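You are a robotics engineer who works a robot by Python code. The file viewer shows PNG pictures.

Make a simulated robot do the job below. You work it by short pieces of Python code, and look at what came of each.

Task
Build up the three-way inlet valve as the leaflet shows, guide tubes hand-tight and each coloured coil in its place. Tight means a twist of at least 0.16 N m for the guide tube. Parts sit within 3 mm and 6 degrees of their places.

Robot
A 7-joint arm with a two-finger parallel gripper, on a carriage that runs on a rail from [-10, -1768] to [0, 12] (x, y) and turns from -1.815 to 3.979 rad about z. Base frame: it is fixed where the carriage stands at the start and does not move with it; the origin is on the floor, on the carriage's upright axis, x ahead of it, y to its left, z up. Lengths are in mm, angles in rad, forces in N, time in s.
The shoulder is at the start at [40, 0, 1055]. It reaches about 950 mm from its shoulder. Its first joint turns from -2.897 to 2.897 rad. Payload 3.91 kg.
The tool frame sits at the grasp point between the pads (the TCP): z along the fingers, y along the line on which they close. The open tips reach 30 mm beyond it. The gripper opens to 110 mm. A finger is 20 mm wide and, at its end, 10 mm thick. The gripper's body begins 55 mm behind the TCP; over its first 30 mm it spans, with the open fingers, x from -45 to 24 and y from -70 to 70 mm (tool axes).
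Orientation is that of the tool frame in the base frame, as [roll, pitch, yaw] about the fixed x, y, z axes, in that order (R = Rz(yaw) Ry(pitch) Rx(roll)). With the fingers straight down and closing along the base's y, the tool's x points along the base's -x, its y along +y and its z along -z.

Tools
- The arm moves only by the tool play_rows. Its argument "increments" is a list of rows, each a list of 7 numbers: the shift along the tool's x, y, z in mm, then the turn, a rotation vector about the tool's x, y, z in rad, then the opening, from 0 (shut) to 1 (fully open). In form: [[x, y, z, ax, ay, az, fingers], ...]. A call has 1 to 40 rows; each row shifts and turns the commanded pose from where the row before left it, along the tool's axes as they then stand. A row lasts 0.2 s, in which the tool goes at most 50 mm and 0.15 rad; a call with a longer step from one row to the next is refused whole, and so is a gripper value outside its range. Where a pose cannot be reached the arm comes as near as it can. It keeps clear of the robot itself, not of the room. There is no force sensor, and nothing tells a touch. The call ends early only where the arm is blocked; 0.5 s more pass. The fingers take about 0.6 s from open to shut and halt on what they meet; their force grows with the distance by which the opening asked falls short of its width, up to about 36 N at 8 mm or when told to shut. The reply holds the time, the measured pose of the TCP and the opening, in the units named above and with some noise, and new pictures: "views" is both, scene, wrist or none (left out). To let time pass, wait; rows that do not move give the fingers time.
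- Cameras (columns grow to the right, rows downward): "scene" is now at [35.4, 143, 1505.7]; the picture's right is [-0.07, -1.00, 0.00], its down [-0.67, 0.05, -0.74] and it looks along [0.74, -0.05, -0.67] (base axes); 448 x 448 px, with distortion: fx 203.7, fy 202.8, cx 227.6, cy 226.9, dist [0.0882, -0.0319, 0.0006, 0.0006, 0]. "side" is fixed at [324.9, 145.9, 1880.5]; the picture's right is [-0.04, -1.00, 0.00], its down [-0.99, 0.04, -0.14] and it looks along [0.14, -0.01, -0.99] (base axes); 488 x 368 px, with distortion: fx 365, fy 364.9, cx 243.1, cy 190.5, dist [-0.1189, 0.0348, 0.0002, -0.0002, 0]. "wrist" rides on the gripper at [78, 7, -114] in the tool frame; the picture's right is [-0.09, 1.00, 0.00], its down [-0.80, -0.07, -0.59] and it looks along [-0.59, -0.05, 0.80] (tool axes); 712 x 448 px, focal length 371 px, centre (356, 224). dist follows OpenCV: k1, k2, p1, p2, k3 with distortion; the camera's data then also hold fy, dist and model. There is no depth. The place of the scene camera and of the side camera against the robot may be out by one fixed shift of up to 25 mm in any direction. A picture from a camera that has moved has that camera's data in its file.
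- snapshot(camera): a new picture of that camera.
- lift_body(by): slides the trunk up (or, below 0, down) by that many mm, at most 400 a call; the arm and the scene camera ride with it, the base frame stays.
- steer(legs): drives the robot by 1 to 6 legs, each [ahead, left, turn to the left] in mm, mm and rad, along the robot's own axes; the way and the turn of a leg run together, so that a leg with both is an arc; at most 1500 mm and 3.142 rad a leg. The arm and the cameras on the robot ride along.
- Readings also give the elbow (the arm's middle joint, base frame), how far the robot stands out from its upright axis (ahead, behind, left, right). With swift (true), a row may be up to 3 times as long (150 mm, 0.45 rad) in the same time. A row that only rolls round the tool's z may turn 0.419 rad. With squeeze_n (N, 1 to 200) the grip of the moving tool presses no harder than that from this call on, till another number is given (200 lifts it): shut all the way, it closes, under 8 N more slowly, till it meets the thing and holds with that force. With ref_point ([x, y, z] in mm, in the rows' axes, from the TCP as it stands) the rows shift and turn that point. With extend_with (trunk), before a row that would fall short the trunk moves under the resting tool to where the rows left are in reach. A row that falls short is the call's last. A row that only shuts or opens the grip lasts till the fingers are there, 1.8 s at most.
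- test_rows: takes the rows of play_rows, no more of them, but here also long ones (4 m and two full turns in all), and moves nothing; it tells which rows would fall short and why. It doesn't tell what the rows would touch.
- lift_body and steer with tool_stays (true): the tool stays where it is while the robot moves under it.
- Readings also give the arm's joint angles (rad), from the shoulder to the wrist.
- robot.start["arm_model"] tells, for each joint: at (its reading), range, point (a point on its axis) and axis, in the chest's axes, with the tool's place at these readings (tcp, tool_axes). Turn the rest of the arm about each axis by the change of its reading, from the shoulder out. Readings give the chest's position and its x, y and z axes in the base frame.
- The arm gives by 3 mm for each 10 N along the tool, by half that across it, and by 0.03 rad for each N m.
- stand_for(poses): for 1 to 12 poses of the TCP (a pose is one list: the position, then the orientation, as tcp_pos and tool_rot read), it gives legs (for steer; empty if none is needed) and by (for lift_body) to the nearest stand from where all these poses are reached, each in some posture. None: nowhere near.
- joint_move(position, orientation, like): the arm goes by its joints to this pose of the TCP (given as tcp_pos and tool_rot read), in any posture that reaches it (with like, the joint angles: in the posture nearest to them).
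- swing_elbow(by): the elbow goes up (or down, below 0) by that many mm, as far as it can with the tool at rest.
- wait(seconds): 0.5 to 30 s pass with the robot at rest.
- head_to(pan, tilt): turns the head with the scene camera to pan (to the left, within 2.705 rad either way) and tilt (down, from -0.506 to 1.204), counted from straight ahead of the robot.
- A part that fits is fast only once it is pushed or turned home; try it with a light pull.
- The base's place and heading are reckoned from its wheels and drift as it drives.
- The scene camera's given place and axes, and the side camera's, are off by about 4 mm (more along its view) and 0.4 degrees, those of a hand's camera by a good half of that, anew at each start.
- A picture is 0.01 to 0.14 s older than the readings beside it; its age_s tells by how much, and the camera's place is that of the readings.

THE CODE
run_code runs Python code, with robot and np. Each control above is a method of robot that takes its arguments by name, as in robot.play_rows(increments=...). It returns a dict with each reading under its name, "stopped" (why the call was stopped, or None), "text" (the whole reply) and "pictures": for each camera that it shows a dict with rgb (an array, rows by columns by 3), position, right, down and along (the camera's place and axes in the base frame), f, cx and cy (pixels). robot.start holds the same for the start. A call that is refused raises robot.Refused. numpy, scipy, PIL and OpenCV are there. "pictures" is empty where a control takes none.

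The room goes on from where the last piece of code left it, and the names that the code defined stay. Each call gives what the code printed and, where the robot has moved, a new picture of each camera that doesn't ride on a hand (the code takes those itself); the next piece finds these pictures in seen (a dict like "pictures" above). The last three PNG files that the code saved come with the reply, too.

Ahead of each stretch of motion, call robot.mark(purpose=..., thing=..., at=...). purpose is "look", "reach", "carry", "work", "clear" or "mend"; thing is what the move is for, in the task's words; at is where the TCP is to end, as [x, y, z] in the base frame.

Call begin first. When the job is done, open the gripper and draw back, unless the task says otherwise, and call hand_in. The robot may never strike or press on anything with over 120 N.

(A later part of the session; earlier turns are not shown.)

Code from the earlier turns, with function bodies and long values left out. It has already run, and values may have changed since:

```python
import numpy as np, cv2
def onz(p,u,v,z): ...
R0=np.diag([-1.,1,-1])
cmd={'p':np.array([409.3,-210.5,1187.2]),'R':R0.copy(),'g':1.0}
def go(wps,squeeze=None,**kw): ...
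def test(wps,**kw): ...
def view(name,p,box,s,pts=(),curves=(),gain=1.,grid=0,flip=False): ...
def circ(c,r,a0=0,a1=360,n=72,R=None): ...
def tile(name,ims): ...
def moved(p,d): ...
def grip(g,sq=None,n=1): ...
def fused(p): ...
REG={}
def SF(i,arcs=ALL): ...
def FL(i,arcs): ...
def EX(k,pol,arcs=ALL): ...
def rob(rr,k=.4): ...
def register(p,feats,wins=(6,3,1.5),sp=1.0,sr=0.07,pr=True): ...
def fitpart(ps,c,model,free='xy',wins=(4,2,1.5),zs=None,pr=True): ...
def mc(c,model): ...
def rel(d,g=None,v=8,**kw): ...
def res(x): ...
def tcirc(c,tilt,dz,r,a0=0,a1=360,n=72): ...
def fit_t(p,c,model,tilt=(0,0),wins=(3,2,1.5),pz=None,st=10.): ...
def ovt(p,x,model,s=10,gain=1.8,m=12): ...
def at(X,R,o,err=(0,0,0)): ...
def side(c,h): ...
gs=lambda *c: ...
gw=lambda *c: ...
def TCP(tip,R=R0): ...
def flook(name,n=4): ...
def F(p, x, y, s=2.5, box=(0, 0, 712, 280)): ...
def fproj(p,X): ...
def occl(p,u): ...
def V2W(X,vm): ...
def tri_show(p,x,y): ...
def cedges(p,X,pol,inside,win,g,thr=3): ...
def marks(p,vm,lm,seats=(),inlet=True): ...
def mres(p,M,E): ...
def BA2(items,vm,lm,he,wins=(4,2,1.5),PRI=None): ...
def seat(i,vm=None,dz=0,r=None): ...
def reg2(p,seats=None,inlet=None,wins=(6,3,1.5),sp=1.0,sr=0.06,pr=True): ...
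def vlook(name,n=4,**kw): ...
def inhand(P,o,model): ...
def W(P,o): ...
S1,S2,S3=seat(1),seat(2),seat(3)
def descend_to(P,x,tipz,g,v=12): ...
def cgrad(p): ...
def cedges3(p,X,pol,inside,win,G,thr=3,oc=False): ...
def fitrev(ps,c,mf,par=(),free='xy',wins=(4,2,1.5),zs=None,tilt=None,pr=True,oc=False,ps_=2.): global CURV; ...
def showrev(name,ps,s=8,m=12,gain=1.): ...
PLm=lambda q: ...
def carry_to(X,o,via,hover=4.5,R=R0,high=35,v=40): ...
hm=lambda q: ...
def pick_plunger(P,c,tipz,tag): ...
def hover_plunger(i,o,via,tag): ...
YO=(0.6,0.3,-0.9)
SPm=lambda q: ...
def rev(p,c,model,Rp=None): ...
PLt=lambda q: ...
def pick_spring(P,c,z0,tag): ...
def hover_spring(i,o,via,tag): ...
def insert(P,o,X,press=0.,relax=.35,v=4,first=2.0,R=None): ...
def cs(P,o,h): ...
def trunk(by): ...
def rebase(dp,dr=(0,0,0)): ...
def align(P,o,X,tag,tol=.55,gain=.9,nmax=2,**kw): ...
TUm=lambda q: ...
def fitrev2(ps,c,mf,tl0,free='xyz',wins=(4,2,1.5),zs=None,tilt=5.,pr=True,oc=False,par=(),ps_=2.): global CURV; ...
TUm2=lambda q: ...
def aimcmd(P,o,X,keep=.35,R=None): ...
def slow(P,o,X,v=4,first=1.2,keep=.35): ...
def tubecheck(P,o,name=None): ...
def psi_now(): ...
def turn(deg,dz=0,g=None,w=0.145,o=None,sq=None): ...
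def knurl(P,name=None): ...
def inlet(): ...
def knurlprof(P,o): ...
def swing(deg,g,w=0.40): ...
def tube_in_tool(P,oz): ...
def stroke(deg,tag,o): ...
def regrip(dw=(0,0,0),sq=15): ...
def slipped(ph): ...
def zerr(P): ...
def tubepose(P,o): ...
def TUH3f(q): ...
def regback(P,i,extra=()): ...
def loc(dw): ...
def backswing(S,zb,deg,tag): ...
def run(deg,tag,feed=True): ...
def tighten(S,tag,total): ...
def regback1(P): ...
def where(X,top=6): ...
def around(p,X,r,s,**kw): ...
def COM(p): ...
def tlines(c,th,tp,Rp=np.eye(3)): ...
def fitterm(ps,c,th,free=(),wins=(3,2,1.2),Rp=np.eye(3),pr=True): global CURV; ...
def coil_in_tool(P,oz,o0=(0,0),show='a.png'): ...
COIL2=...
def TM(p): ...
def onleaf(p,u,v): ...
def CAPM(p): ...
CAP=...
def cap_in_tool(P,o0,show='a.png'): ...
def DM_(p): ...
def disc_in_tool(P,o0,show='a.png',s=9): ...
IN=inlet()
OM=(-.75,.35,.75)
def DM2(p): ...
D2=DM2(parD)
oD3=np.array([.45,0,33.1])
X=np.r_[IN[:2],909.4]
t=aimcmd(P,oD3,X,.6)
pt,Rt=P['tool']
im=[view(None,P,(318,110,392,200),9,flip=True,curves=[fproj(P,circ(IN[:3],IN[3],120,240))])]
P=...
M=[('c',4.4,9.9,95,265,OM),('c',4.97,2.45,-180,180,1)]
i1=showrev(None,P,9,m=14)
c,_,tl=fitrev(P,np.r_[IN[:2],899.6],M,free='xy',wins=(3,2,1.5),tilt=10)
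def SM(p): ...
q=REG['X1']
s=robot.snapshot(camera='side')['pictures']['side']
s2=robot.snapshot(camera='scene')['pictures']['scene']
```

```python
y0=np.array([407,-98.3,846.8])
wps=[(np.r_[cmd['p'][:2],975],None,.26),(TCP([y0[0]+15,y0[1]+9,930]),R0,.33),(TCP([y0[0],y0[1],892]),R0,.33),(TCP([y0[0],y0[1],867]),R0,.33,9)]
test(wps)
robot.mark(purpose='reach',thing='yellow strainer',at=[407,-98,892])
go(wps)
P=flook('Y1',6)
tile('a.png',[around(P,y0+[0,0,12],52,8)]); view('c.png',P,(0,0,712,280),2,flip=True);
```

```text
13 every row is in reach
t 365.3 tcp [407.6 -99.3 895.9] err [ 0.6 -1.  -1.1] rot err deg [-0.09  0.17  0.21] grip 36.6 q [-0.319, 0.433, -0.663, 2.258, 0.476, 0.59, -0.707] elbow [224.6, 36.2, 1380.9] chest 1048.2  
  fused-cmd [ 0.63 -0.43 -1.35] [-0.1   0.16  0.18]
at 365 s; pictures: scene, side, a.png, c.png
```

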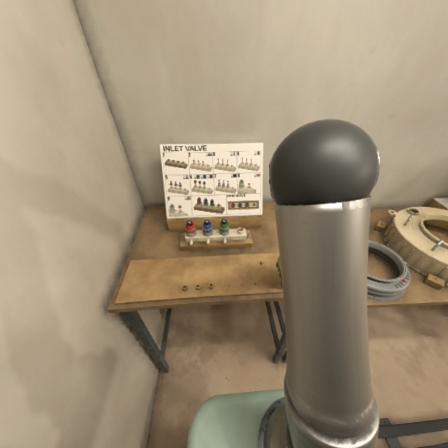

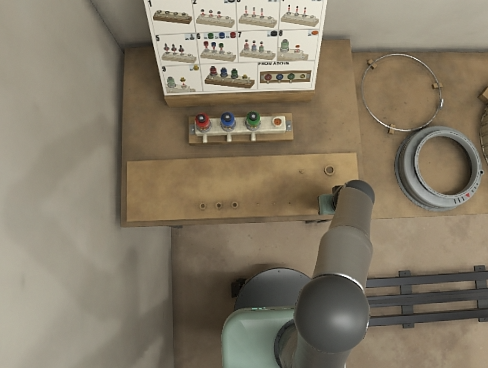

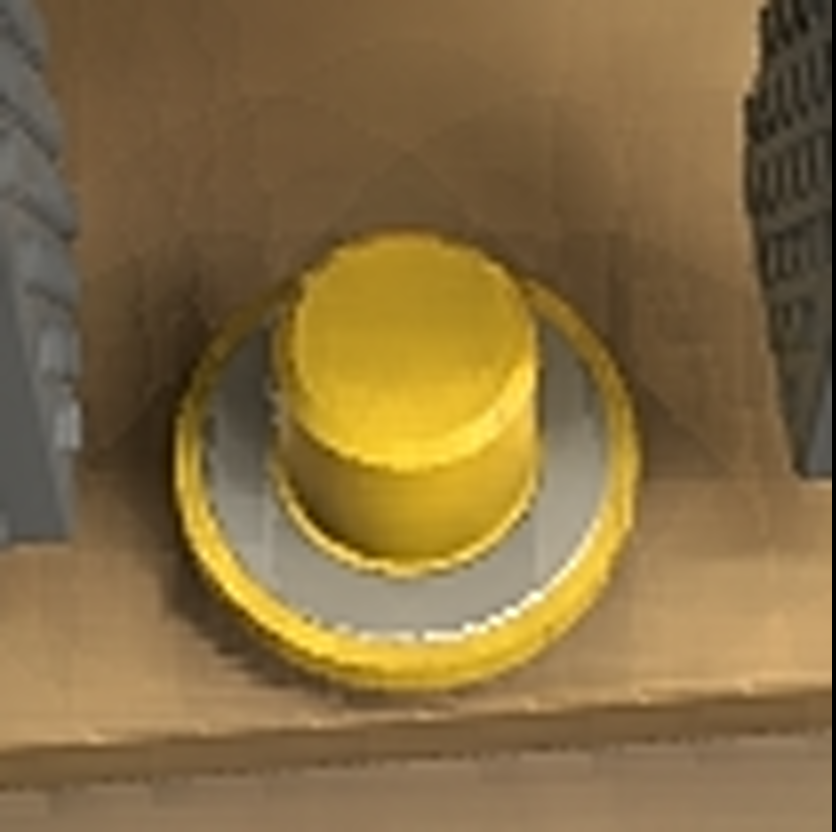

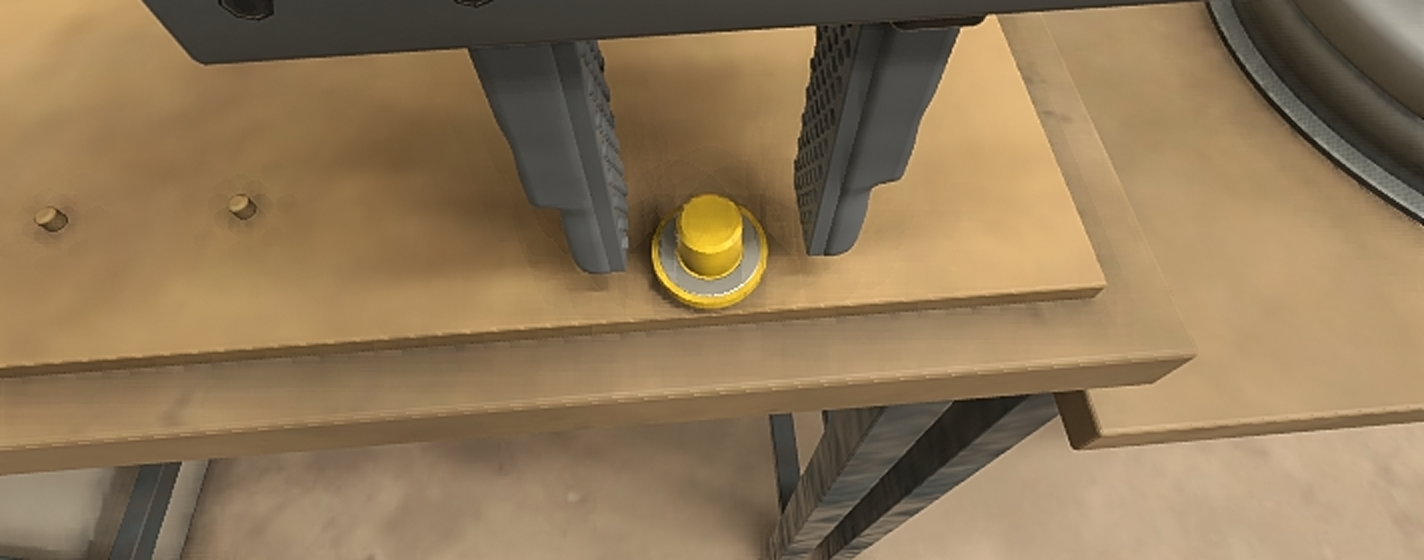

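```python
YG=(.3,.2,-1.)  # grey -> yellow
GY=(-.3,-.2,1.)
def SM(p):
    rf,z0,z1,rg,zg,ri,rk,zk=p
    return [('c',z0,rf,-75,75,YO),('c',z1,rf,85,130,YO),('c',z1,rf,230,275,YO),('c',zg,rg,-125,125,YG),('c',zg,ri,-75,75,GY),('c',zk-.8,rk,120,240,YO)]
ps=[REG[k] for k in ('Y1','X1')]
cy,parS,tl=fitrev(ps,[407.3,-98.2,846.8],SM,par=[12.8,7,9,11.2,10.3,7.3,6.9,23.5],wins=(4,3,2,1.5),ps_=3.)
showrev('a.png',ps,8,m=6)
pt,Rt=P['tool']; print(Rt.T@(cy-pt))
```

```text
rev [405.92 -97.7  846.8 ] tilt [0. 0.] par [11.55  9.84  9.95 11.54 10.18  7.7   8.   23.86] n 87 med 0.36 +- [0.11 0.07 0.16 0.7  0.83 0.08 0.4  0.14 0.97 2.85]
[ 1.57  1.12 48.85]
at 365 s; pictures: a.png
```

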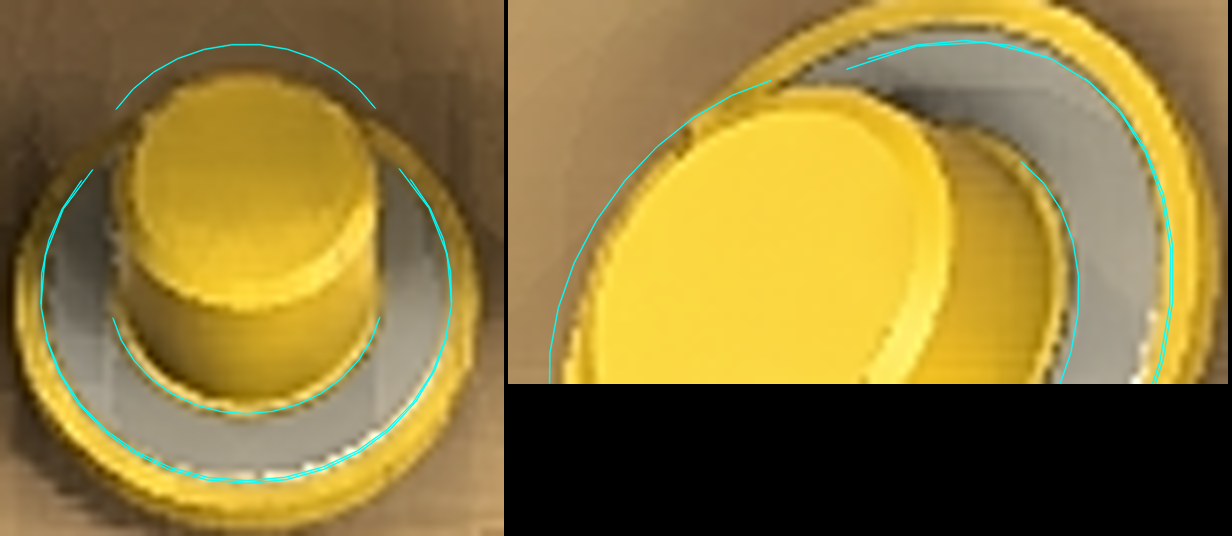

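```python
YT=(-.3,-.5,.9)
def SM(p):
    rf,z0,z1,rg,zg,ri,rk,zk=p
    return [('c',z0,rf,-75,75,YT),('c',z1,rf,85,135,YT),('c',z1,rf,225,275,YT),('c',zg,rg,-125,125,YG),('c',zg,ri,-75,75,GY),('c',zk-.8,rk,130,230,YT),('c',zk-.8,rk,-50,50,-1)]
ps=[REG[k] for k in ('Y1','X1')]
cy,parS,tl=fitrev(ps,[406.2,-97.7,846.8],SM,par=[12.9,7,9,11.3,10.,7.5,6.9,22],wins=(4,3,2,1.5),ps_=3.)
showrev('a.png',ps,8,m=6)
cy1,parS1,tl=fitrev(ps[:1],cy,SM,par=parS,wins=(2,1.5),ps_=1.,tilt=10)
pt,Rt=P['tool']; print(Rt.T@(cy-pt),Rt.T@(cy1-pt))
view('b.png',REG['U1'],(0,160,40,230),10,flip=True,curves=[fproj(REG['U1'],circ(cy+[0,0,z],r)) for z,r in ((parS[1],parS[0]),(parS[2],parS[0]),(0,10))]);
```

```text
rev [405.8 -97.7 846.8] tilt [0. 0.] par [13.04  8.28 10.21 11.54 10.38  7.82  6.93 22.66] n 109 med 0.31 +- [0.1  0.06 0.16 0.72 0.71 0.08 0.38 0.13 0.08 0.25]
  rev [405.81 -97.74 846.8 ] tilt [-0.48  0.24] par [12.95  8.07 10.46 11.42 10.06  7.68  6.93 22.94] n 85 med 0.21 +- [0.55 0.18 2.03 0.83 0.15 0.73 0.84 0.11 0.58 0.16 0.16 0.75]
[ 1.7   1.12 48.85] [ 1.69  1.08 48.85]
at 365 s; pictures: a.png, b.png
```

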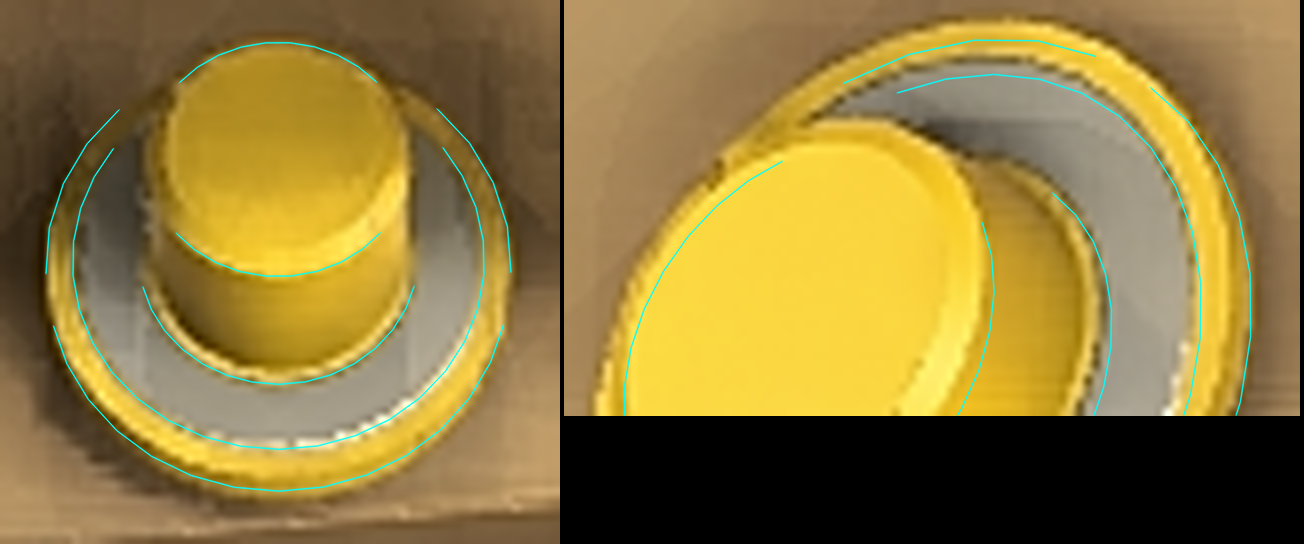

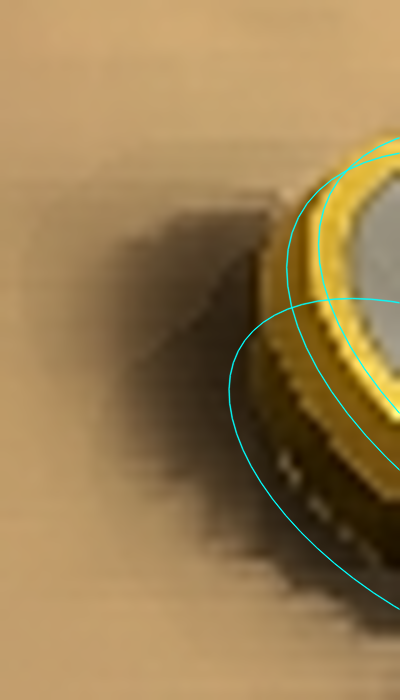

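```python
rel([-1.0,1.0,-6.6],g=.22,v=3); grip(0,32)
P=flook('Y2',6)
ps=[REG[k] for k in ('Y1','Y2')]
def SM2(p):
    rf,z0,rg,zg,ri,rk,zk=p
    return [('c',z0,rf,-45,45,YT),('c',zg,rg,-45,45,YG),('c',zg,ri,-60,60,GY),('c',zk-.8,rk,130,230,YT),('c',zk-.8,rk,-50,50,-1)]
c,par2,tl=fitrev(P,cy+[.5,0,0],SM2,par=[12.95,7,11.4,9.3,7.7,6.93,21.8],wins=(4,3,2,1.5),ps_=.5)
pt,Rt=P['tool']; print(Rt.T@(c-pt)); showrev('a.png',P,9,m=16)
```

```text
t 366.3 tcp [406.7 -97.9 889.3] err [ 0.7 -0.6 -1.1] rot err deg [-0.09  0.17  0.15] grip 24.2 q [-0.311, 0.443, -0.648, 2.267, 0.492, 0.571, -0.716] elbow [229.1, 38.4, 1381.5] chest 1048.2  
t 366.8 tcp [406.8 -97.8 889.2] err [ 0.8 -0.5 -1.2] rot err deg [-0.09  0.17  0.15] grip 12.8 q [-0.311, 0.443, -0.648, 2.267, 0.492, 0.571, -0.716] elbow [229.1, 38.4, 1381.5] chest 1048.2  
  fused-cmd [ 0.36  0.57 -1.25] [-0.11  0.15  0.12]
  rev [406.9  -96.97 846.8 ] tilt [0. 0.] par [13.23  6.89 11.78  9.33  7.44  7.14 21.94] n 45 med 0.21 +- [0.23 0.14 0.27 0.47 0.25 0.45 0.24 0.11 0.4 ]
[-0.65 -0.16 42.35]
at 367 s; pictures: scene, side, a.png
```

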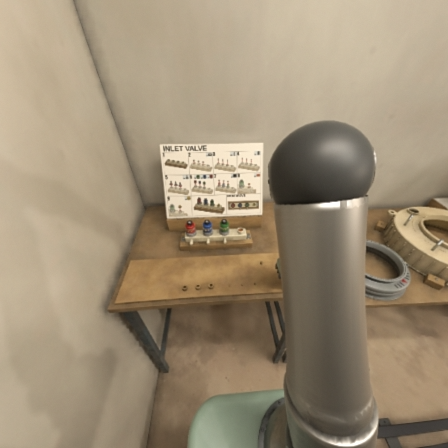

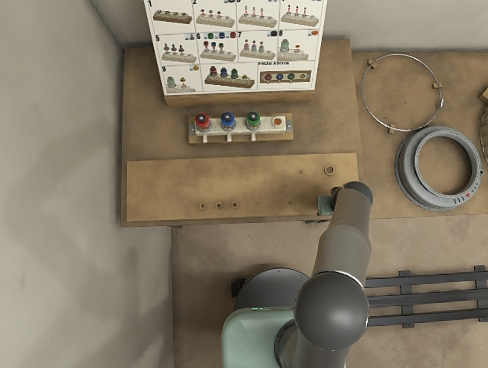

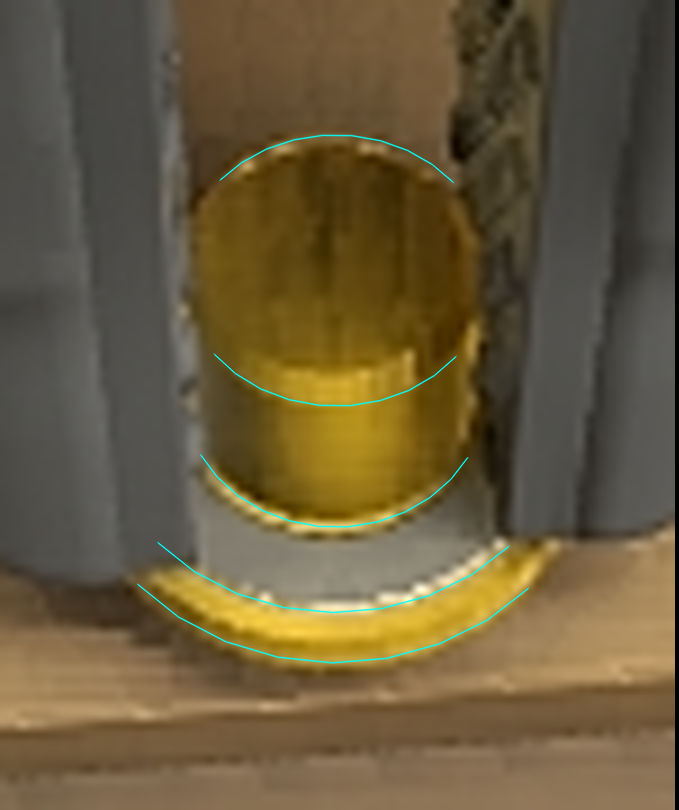

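```python
STR=SM2([13.05,7.4,11.55,9.7,7.6,7.0,22.3])
def str_in_tool(P,o0,show='a.png'):
    pt,Rt=P['tool']; c,_,_=fitrev(P,pt+Rt@np.array(o0),STR,wins=(3,2,1.5)); ims=showrev(None,P,8,m=24)
    o=Rt.T@(c-pt); print('  in tool',o)
    if show: tile(show,ims)
    return o
oS=str_in_tool(P,[-.4,0,42.35],None)
X=np.r_[IN[:2],916.5]
robot.mark(purpose='carry',thing='yellow strainer',at=[float(v) for v in at([X[0],X[1],905],R0,oS)])
go([(cmd['p']+[0,0,45],None,0),(at([590,8,948],R0,oS),R0,0),(at([X[0],X[1],948],R0,oS),R0,0),(at([X[0],X[1],925],R0,oS),R0,0,10),(at(X,R0,oS),R0,0,4)],blend=30)
P=vlook('Y3',6,inlet=False); oS2=str_in_tool(P,oS); print('off',W(P,oS2)-X)
view('c.png',P,(0,0,712,280),2,flip=True);
```

```text
rev [406.59 -97.02 846.8 ] tilt [0. 0.] par [] n 44 med 0.39 +- [0.08 0.15]
  in tool [-0.34 -0.21 42.35]
t 370.1 tcp [650.   43.6 956.2] err [ 0.45  1.44 -2.65] rot err deg [-0.09  0.23  0.09] grip 12.5 q [-0.438, 0.812, -0.614, 1.363, 0.48, 1.121, -0.239] elbow [317.7, 105.7, 1286.7] chest 1048.5  
  reg d [ 0.18  0.52 -0.04  0.    0.   -0.01] n 63 med 0.12 tool [649.86  43.5  955.81] -cmd [ 0.31  1.34 -3.04] rot-cmd [-0.1   0.22  0.03]
  rev [649.95  43.37 913.46] tilt [0. 0.] par [] n 45 med 0.33 +- [0.08 0.14]
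  in tool [-0.25 -0.06 42.35]
off [ 0.06  1.42 -3.04]
at 370 s; pictures: scene, side, a.png, c.png
```

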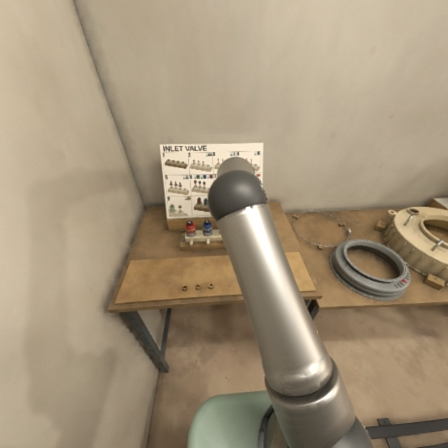

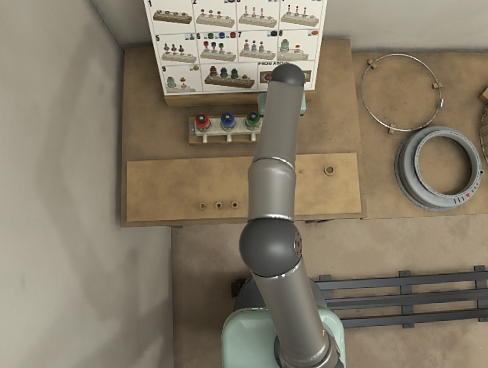

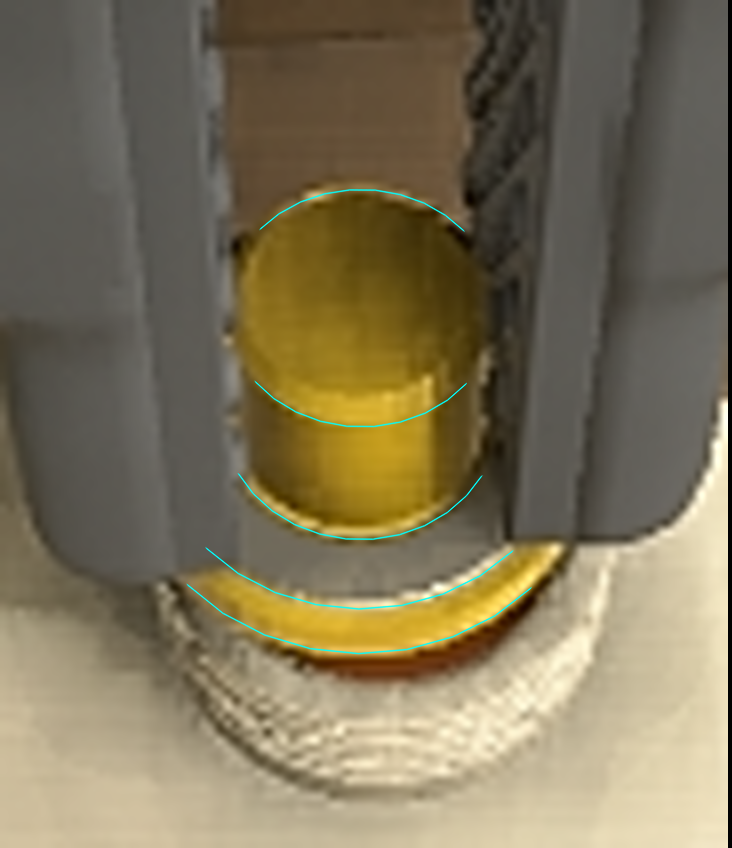

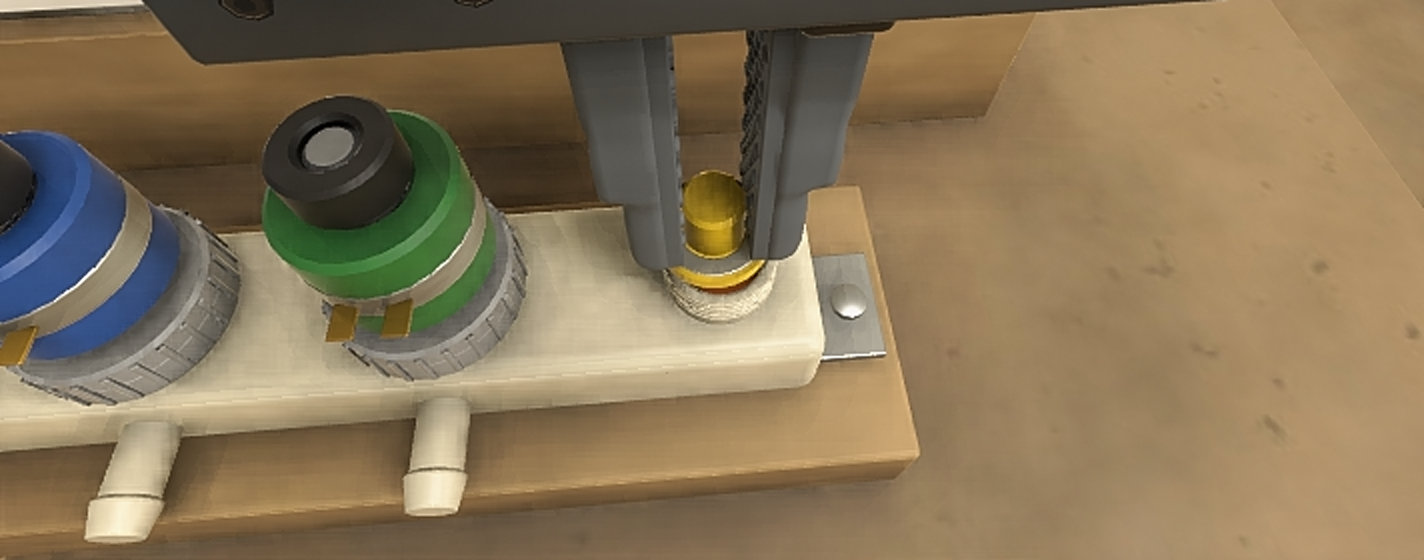

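```python
X=np.r_[IN[:2],905.2]
t=aimcmd(P,oS2,X,.45); print(t-cmd['p'])
go([(np.r_[t[0],t[1]-.2,cmd['p'][2]-1.0],None,0,1.5),(t,None,0,2)],blend=.6)
P=vlook('Y4',6,inlet=False); o4=str_in_tool(P,oS2,None); print('strainer',W(P,o4),'off',W(P,o4)-X)
tile('a.png',[view(None,REG[k],(315,110,395,205),8,flip=True) for k in ('Y3','Y4')])
```

```text
[ 0.05 -0.52 -9.82]
t 371.8 tcp [650.8  41.5 947. ] err [ 1.2  -0.14 -2.03] rot err deg [-0.09  0.23  0.21] grip 12.5 q [-0.431, 0.822, -0.607, 1.367, 0.485, 1.107, -0.246] elbow [319.8, 107.0, 1283.5] chest 1048.4  
  reg d [-0.05  0.29  0.03  0.    0.   -0.  ] n 61 med 0.18 tool [650.35  41.76 947.57] -cmd [ 0.75  0.12 -1.46] rot-cmd [-0.05  0.19  0.07]
  rev [650.49  41.62 905.22] tilt [0. 0.] par [] n 46 med 0.25 +- [0.07 0.13]
  in tool [-0.28 -0.11 42.35]
strainer [650.49  41.62 905.22] off [ 0.6  -0.33  0.02]
at 372 s; pictures: scene, side, a.png
```

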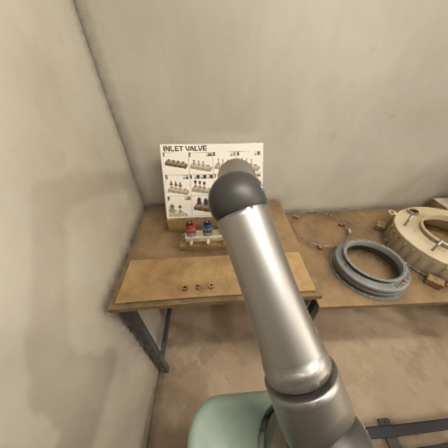

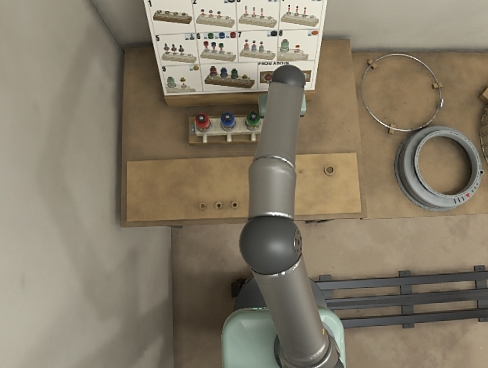

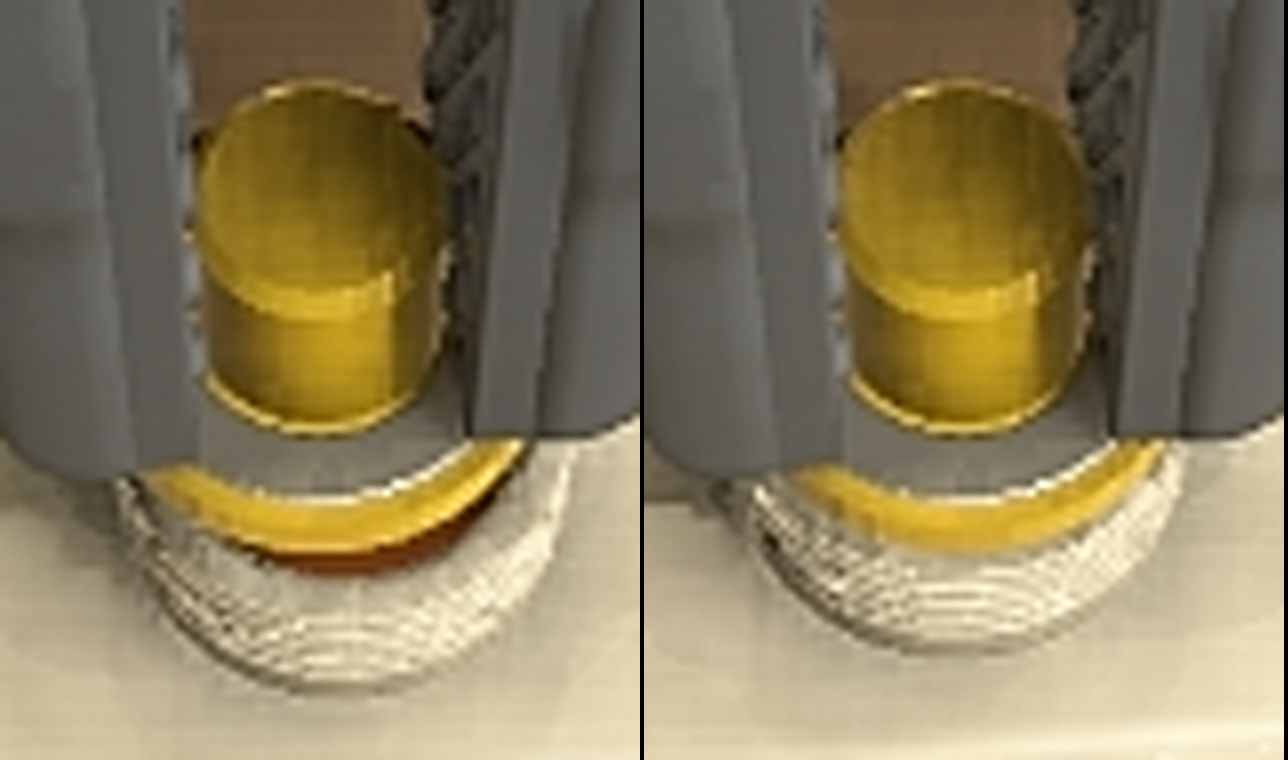

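```python
robot.mark(purpose='work',thing='yellow strainer',at=[650,42,947])
rel([-.2,.1,-7.6],v=2.5)
P=vlook('Y5',6,inlet=False); o5=str_in_tool(P,oS2,None); print('strainer',W(P,o5)); zh=P['tool'][0][2]
rel([0,0,zh+3.0-cmd['p'][2]],v=3.5)
P=vlook('Y6',6,inlet=False); o6=str_in_tool(P,oS2,None); print('strainer',W(P,o6))
tile('a.png',[view(None,REG[k],(320,105,390,205),6.5,flip=True) for k in ('Y4','Y5','Y6')])
```

```text
t 372.7 tcp [650.8  41.8 946.5] err [1.4  0.06 5.07] rot err deg [-0.09 -0.06  0.15] grip 12.5 q [-0.431, 0.82, -0.604, 1.372, 0.487, 1.096, -0.248] elbow [320.4, 105.2, 1286.0] chest 1049.9  
  reg d [-0.82  0.17  0.47  0.01  0.01 -0.  ] n 61 med 0.14 tool [649.85  42.06 946.83] -cmd [0.45 0.32 5.4 ] rot-cmd [ 0.01 -0.1   0.12]
  rev [650.11  41.88 904.48] tilt [0. 0.] par [] n 47 med 0.30 +- [0.07 0.14]
  in tool [-0.19 -0.19 42.35]
strainer [650.11  41.88 904.48]
t 373.5 tcp [651.1  41.9 946.5] err [ 1.7   0.16 -3.33] rot err deg [0.03 0.34 0.09] grip 12.5 q [-0.429, 0.822, -0.604, 1.368, 0.482, 1.105, -0.244] elbow [321.3, 106.1, 1285.0] chest 1049.5  
  reg d [-0.32  0.48 -0.52 -0.01  0.    0.01] n 61 med 0.14 tool [650.02  41.93 947.  ] -cmd [ 0.62  0.18 -2.84] rot-cmd [-0.03  0.28  0.08]
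  rev [650.13  41.65 904.64] tilt [0. 0.] par [] n 47 med 0.38 +- [0.08 0.14]
  in tool [-0.31 -0.25 42.35]
strainer [650.13  41.65 904.64]
at 374 s; pictures: scene, side, a.png
```

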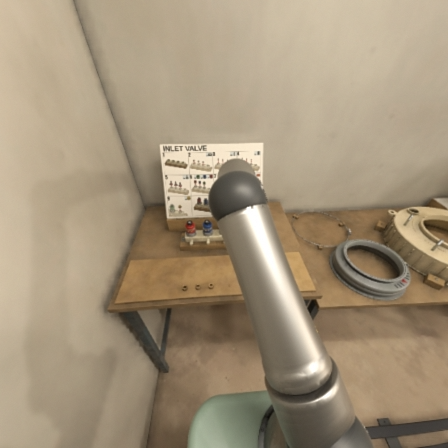

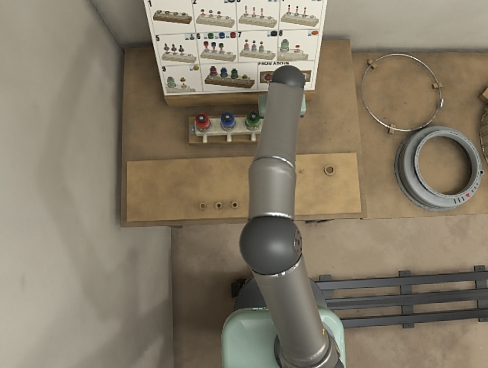

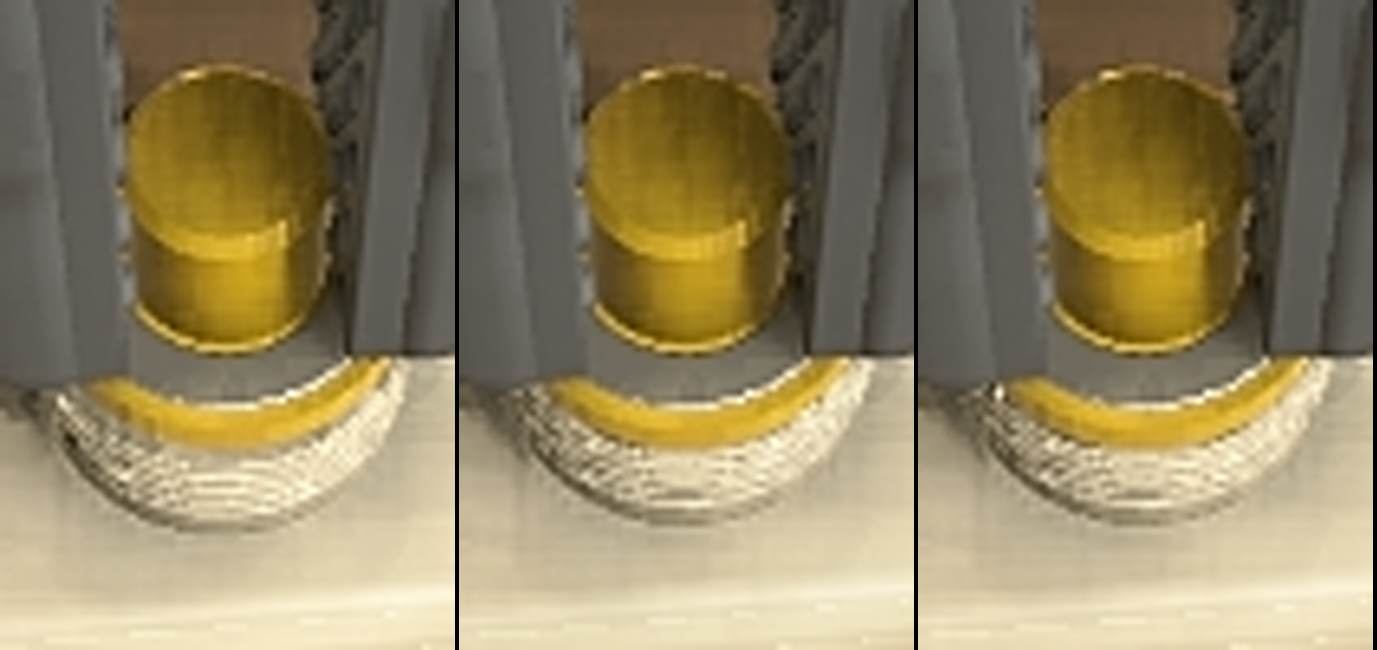

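```python
robot.mark(purpose='clear',thing='yellow strainer',at=[615,130,1090])
grip(.28)
go([(np.r_[cmd['p'][:2],1025],None,.4),(np.array([615,130,1090.]),R0,1.)],blend=30)
P=vlook('Z1',6,inlet=False)
view('a.png',P,(150,0,560,170),3.6,flip=True)
for n,S in (('red',S1),('blue',S2),('green',S3)):
    print(n); c,_,tl=fitrev(P,np.r_[S[:2],917.4],[COIL2[i] for i in (1,2,3,4,7)]+[('c',31.5,17.75,70,125,0),('c',31.5,17.75,235,290,0)],wins=(2,1.5)); th=fitterm(P,c,179.6,wins=(2.5,1.5,1.2))
    c,_,tl=fitrev(P,np.r_[S[:2],951.3],CAP,wins=(2,1.5),tilt=10)
print('strainer'); c,_,tl=fitrev(P,np.r_[IN[:2],904.5],SM([13.0,7.4,9.6,11.5,9.7,7.6,7.0,22.3]),wins=(2,1.5),tilt=10)
s=robot.snapshot(camera='side')['pictures']['side']; view('b.png',s,(110,0,400,235),4.5);
```

```text
t 374.1 tcp [651.8  40.8 949.3] err [ 2.4  -0.94 -0.53] rot err deg [0.03 0.34 0.09] grip 30.7 q [-0.428, 0.822, -0.604, 1.36, 0.482, 1.112, -0.243] elbow [321.3, 106.1, 1285.0] chest 1049.8  
t 375.9 tcp [ 613.5  128.4 1089.4] err [-1.5 -1.6 -0.6] rot err deg [-0.09 -0.17  0.09] grip 109.7 q [-0.625, 0.627, -0.665, 1.29, 0.379, 1.347, -0.03] elbow [253.7, 123.8, 1338.7] chest 1049.1  
  reg d [-0.49  0.05 -0.28 -0.    0.01 -0.  ] n 83 med 0.14 tool [ 613.31  129.58 1089.45] -cmd [-1.69 -0.42 -0.55] rot-cmd [-0.07 -0.14  0.08]
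red
  rev [651.85 245.85 917.4 ] tilt [0. 0.] par [] n 46 med 0.37 +- [0.16 0.15]
  term [178.08] n 38 med 0.47
  rev [651.77 246.03 951.3 ] tilt [-1.31 -0.27] par [] n 70 med 0.30 +- [0.27 0.3  1.57 1.92]
blue
  rev [651.23 178.03 917.4 ] tilt [0. 0.] par [] n 62 med 0.34 +- [0.15 0.12]
  term [179.05] n 42 med 0.14
  rev [651.43 177.95 951.3 ] tilt [-2.97 -0.12] par [] n 85 med 0.48 +- [0.27 0.25 1.7  1.63]
green
  rev [650.6  109.45 917.4 ] tilt [0. 0.] par [] n 58 med 0.27 +- [0.16 0.12]
  term [179.85] n 42 med 0.32
  rev [650.81 109.36 951.3 ] tilt [-2.27 -3.13] par [] n 80 med 0.37 +- [0.3  0.26 1.79 1.66]
strainer
  rev [650.43  41.51 904.5 ] tilt [-0.91 -0.5 ] par [] n 82 med 0.36 +- [0.36 0.36 1.39 1.42]
at 376 s; pictures: scene, side, a.png, b.png
```

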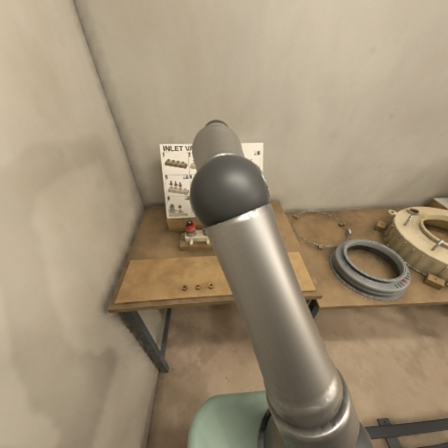

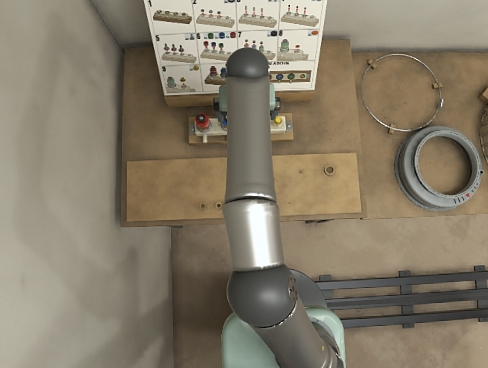

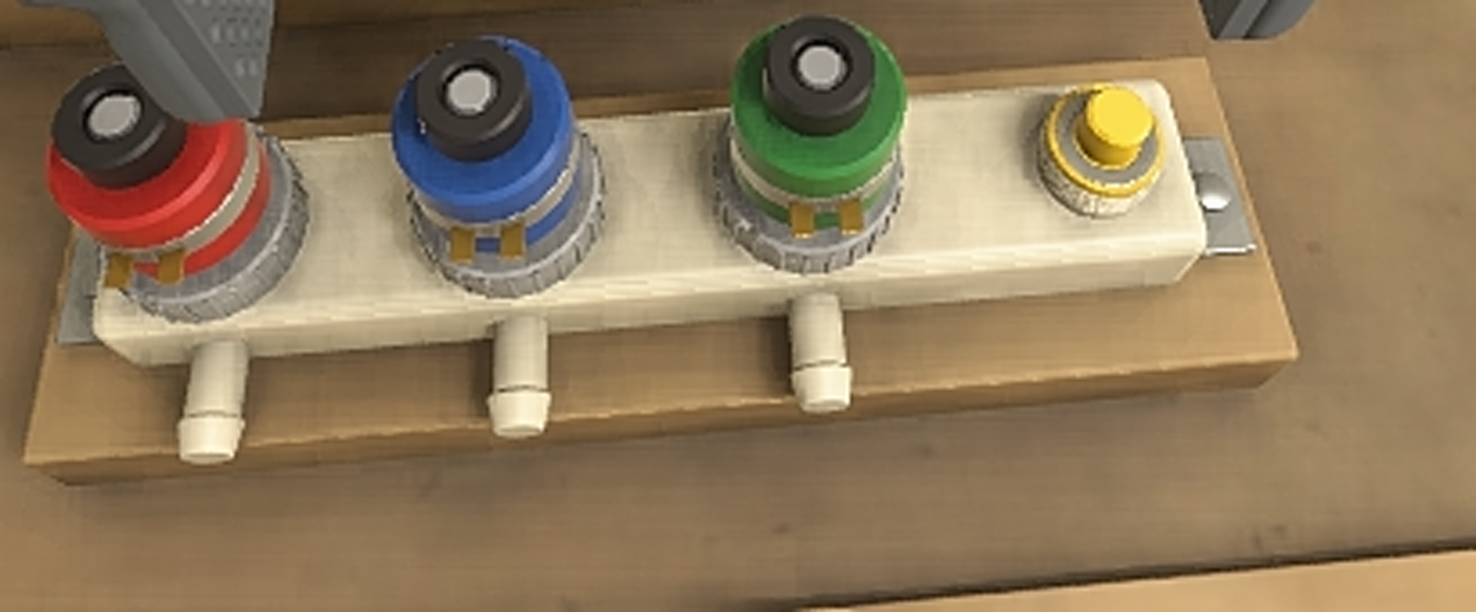

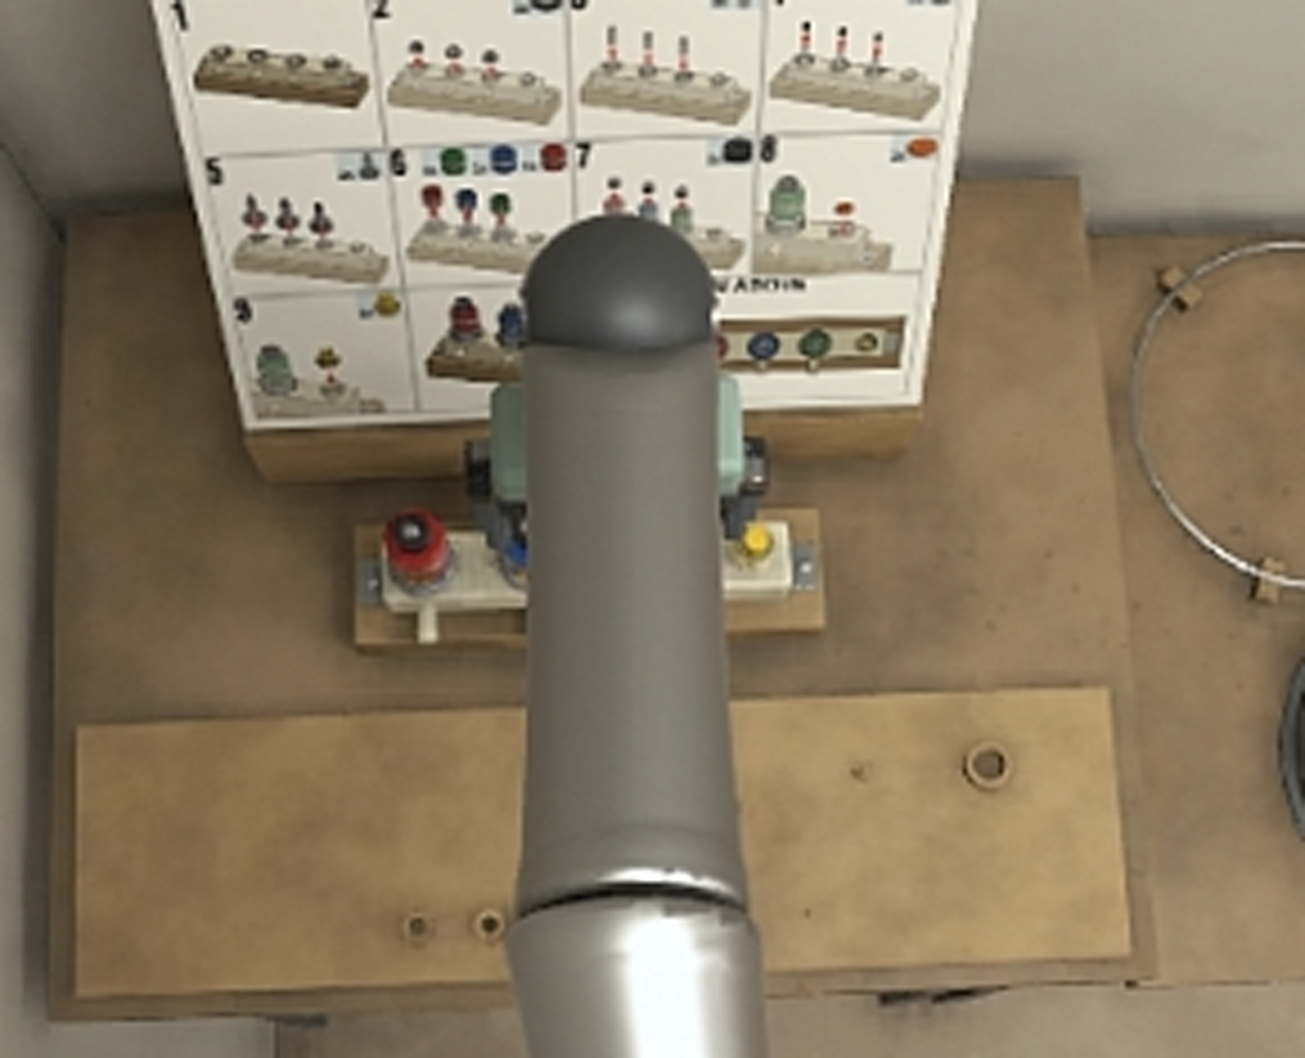

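Request:
hand_in()

```text
Handed in.
```

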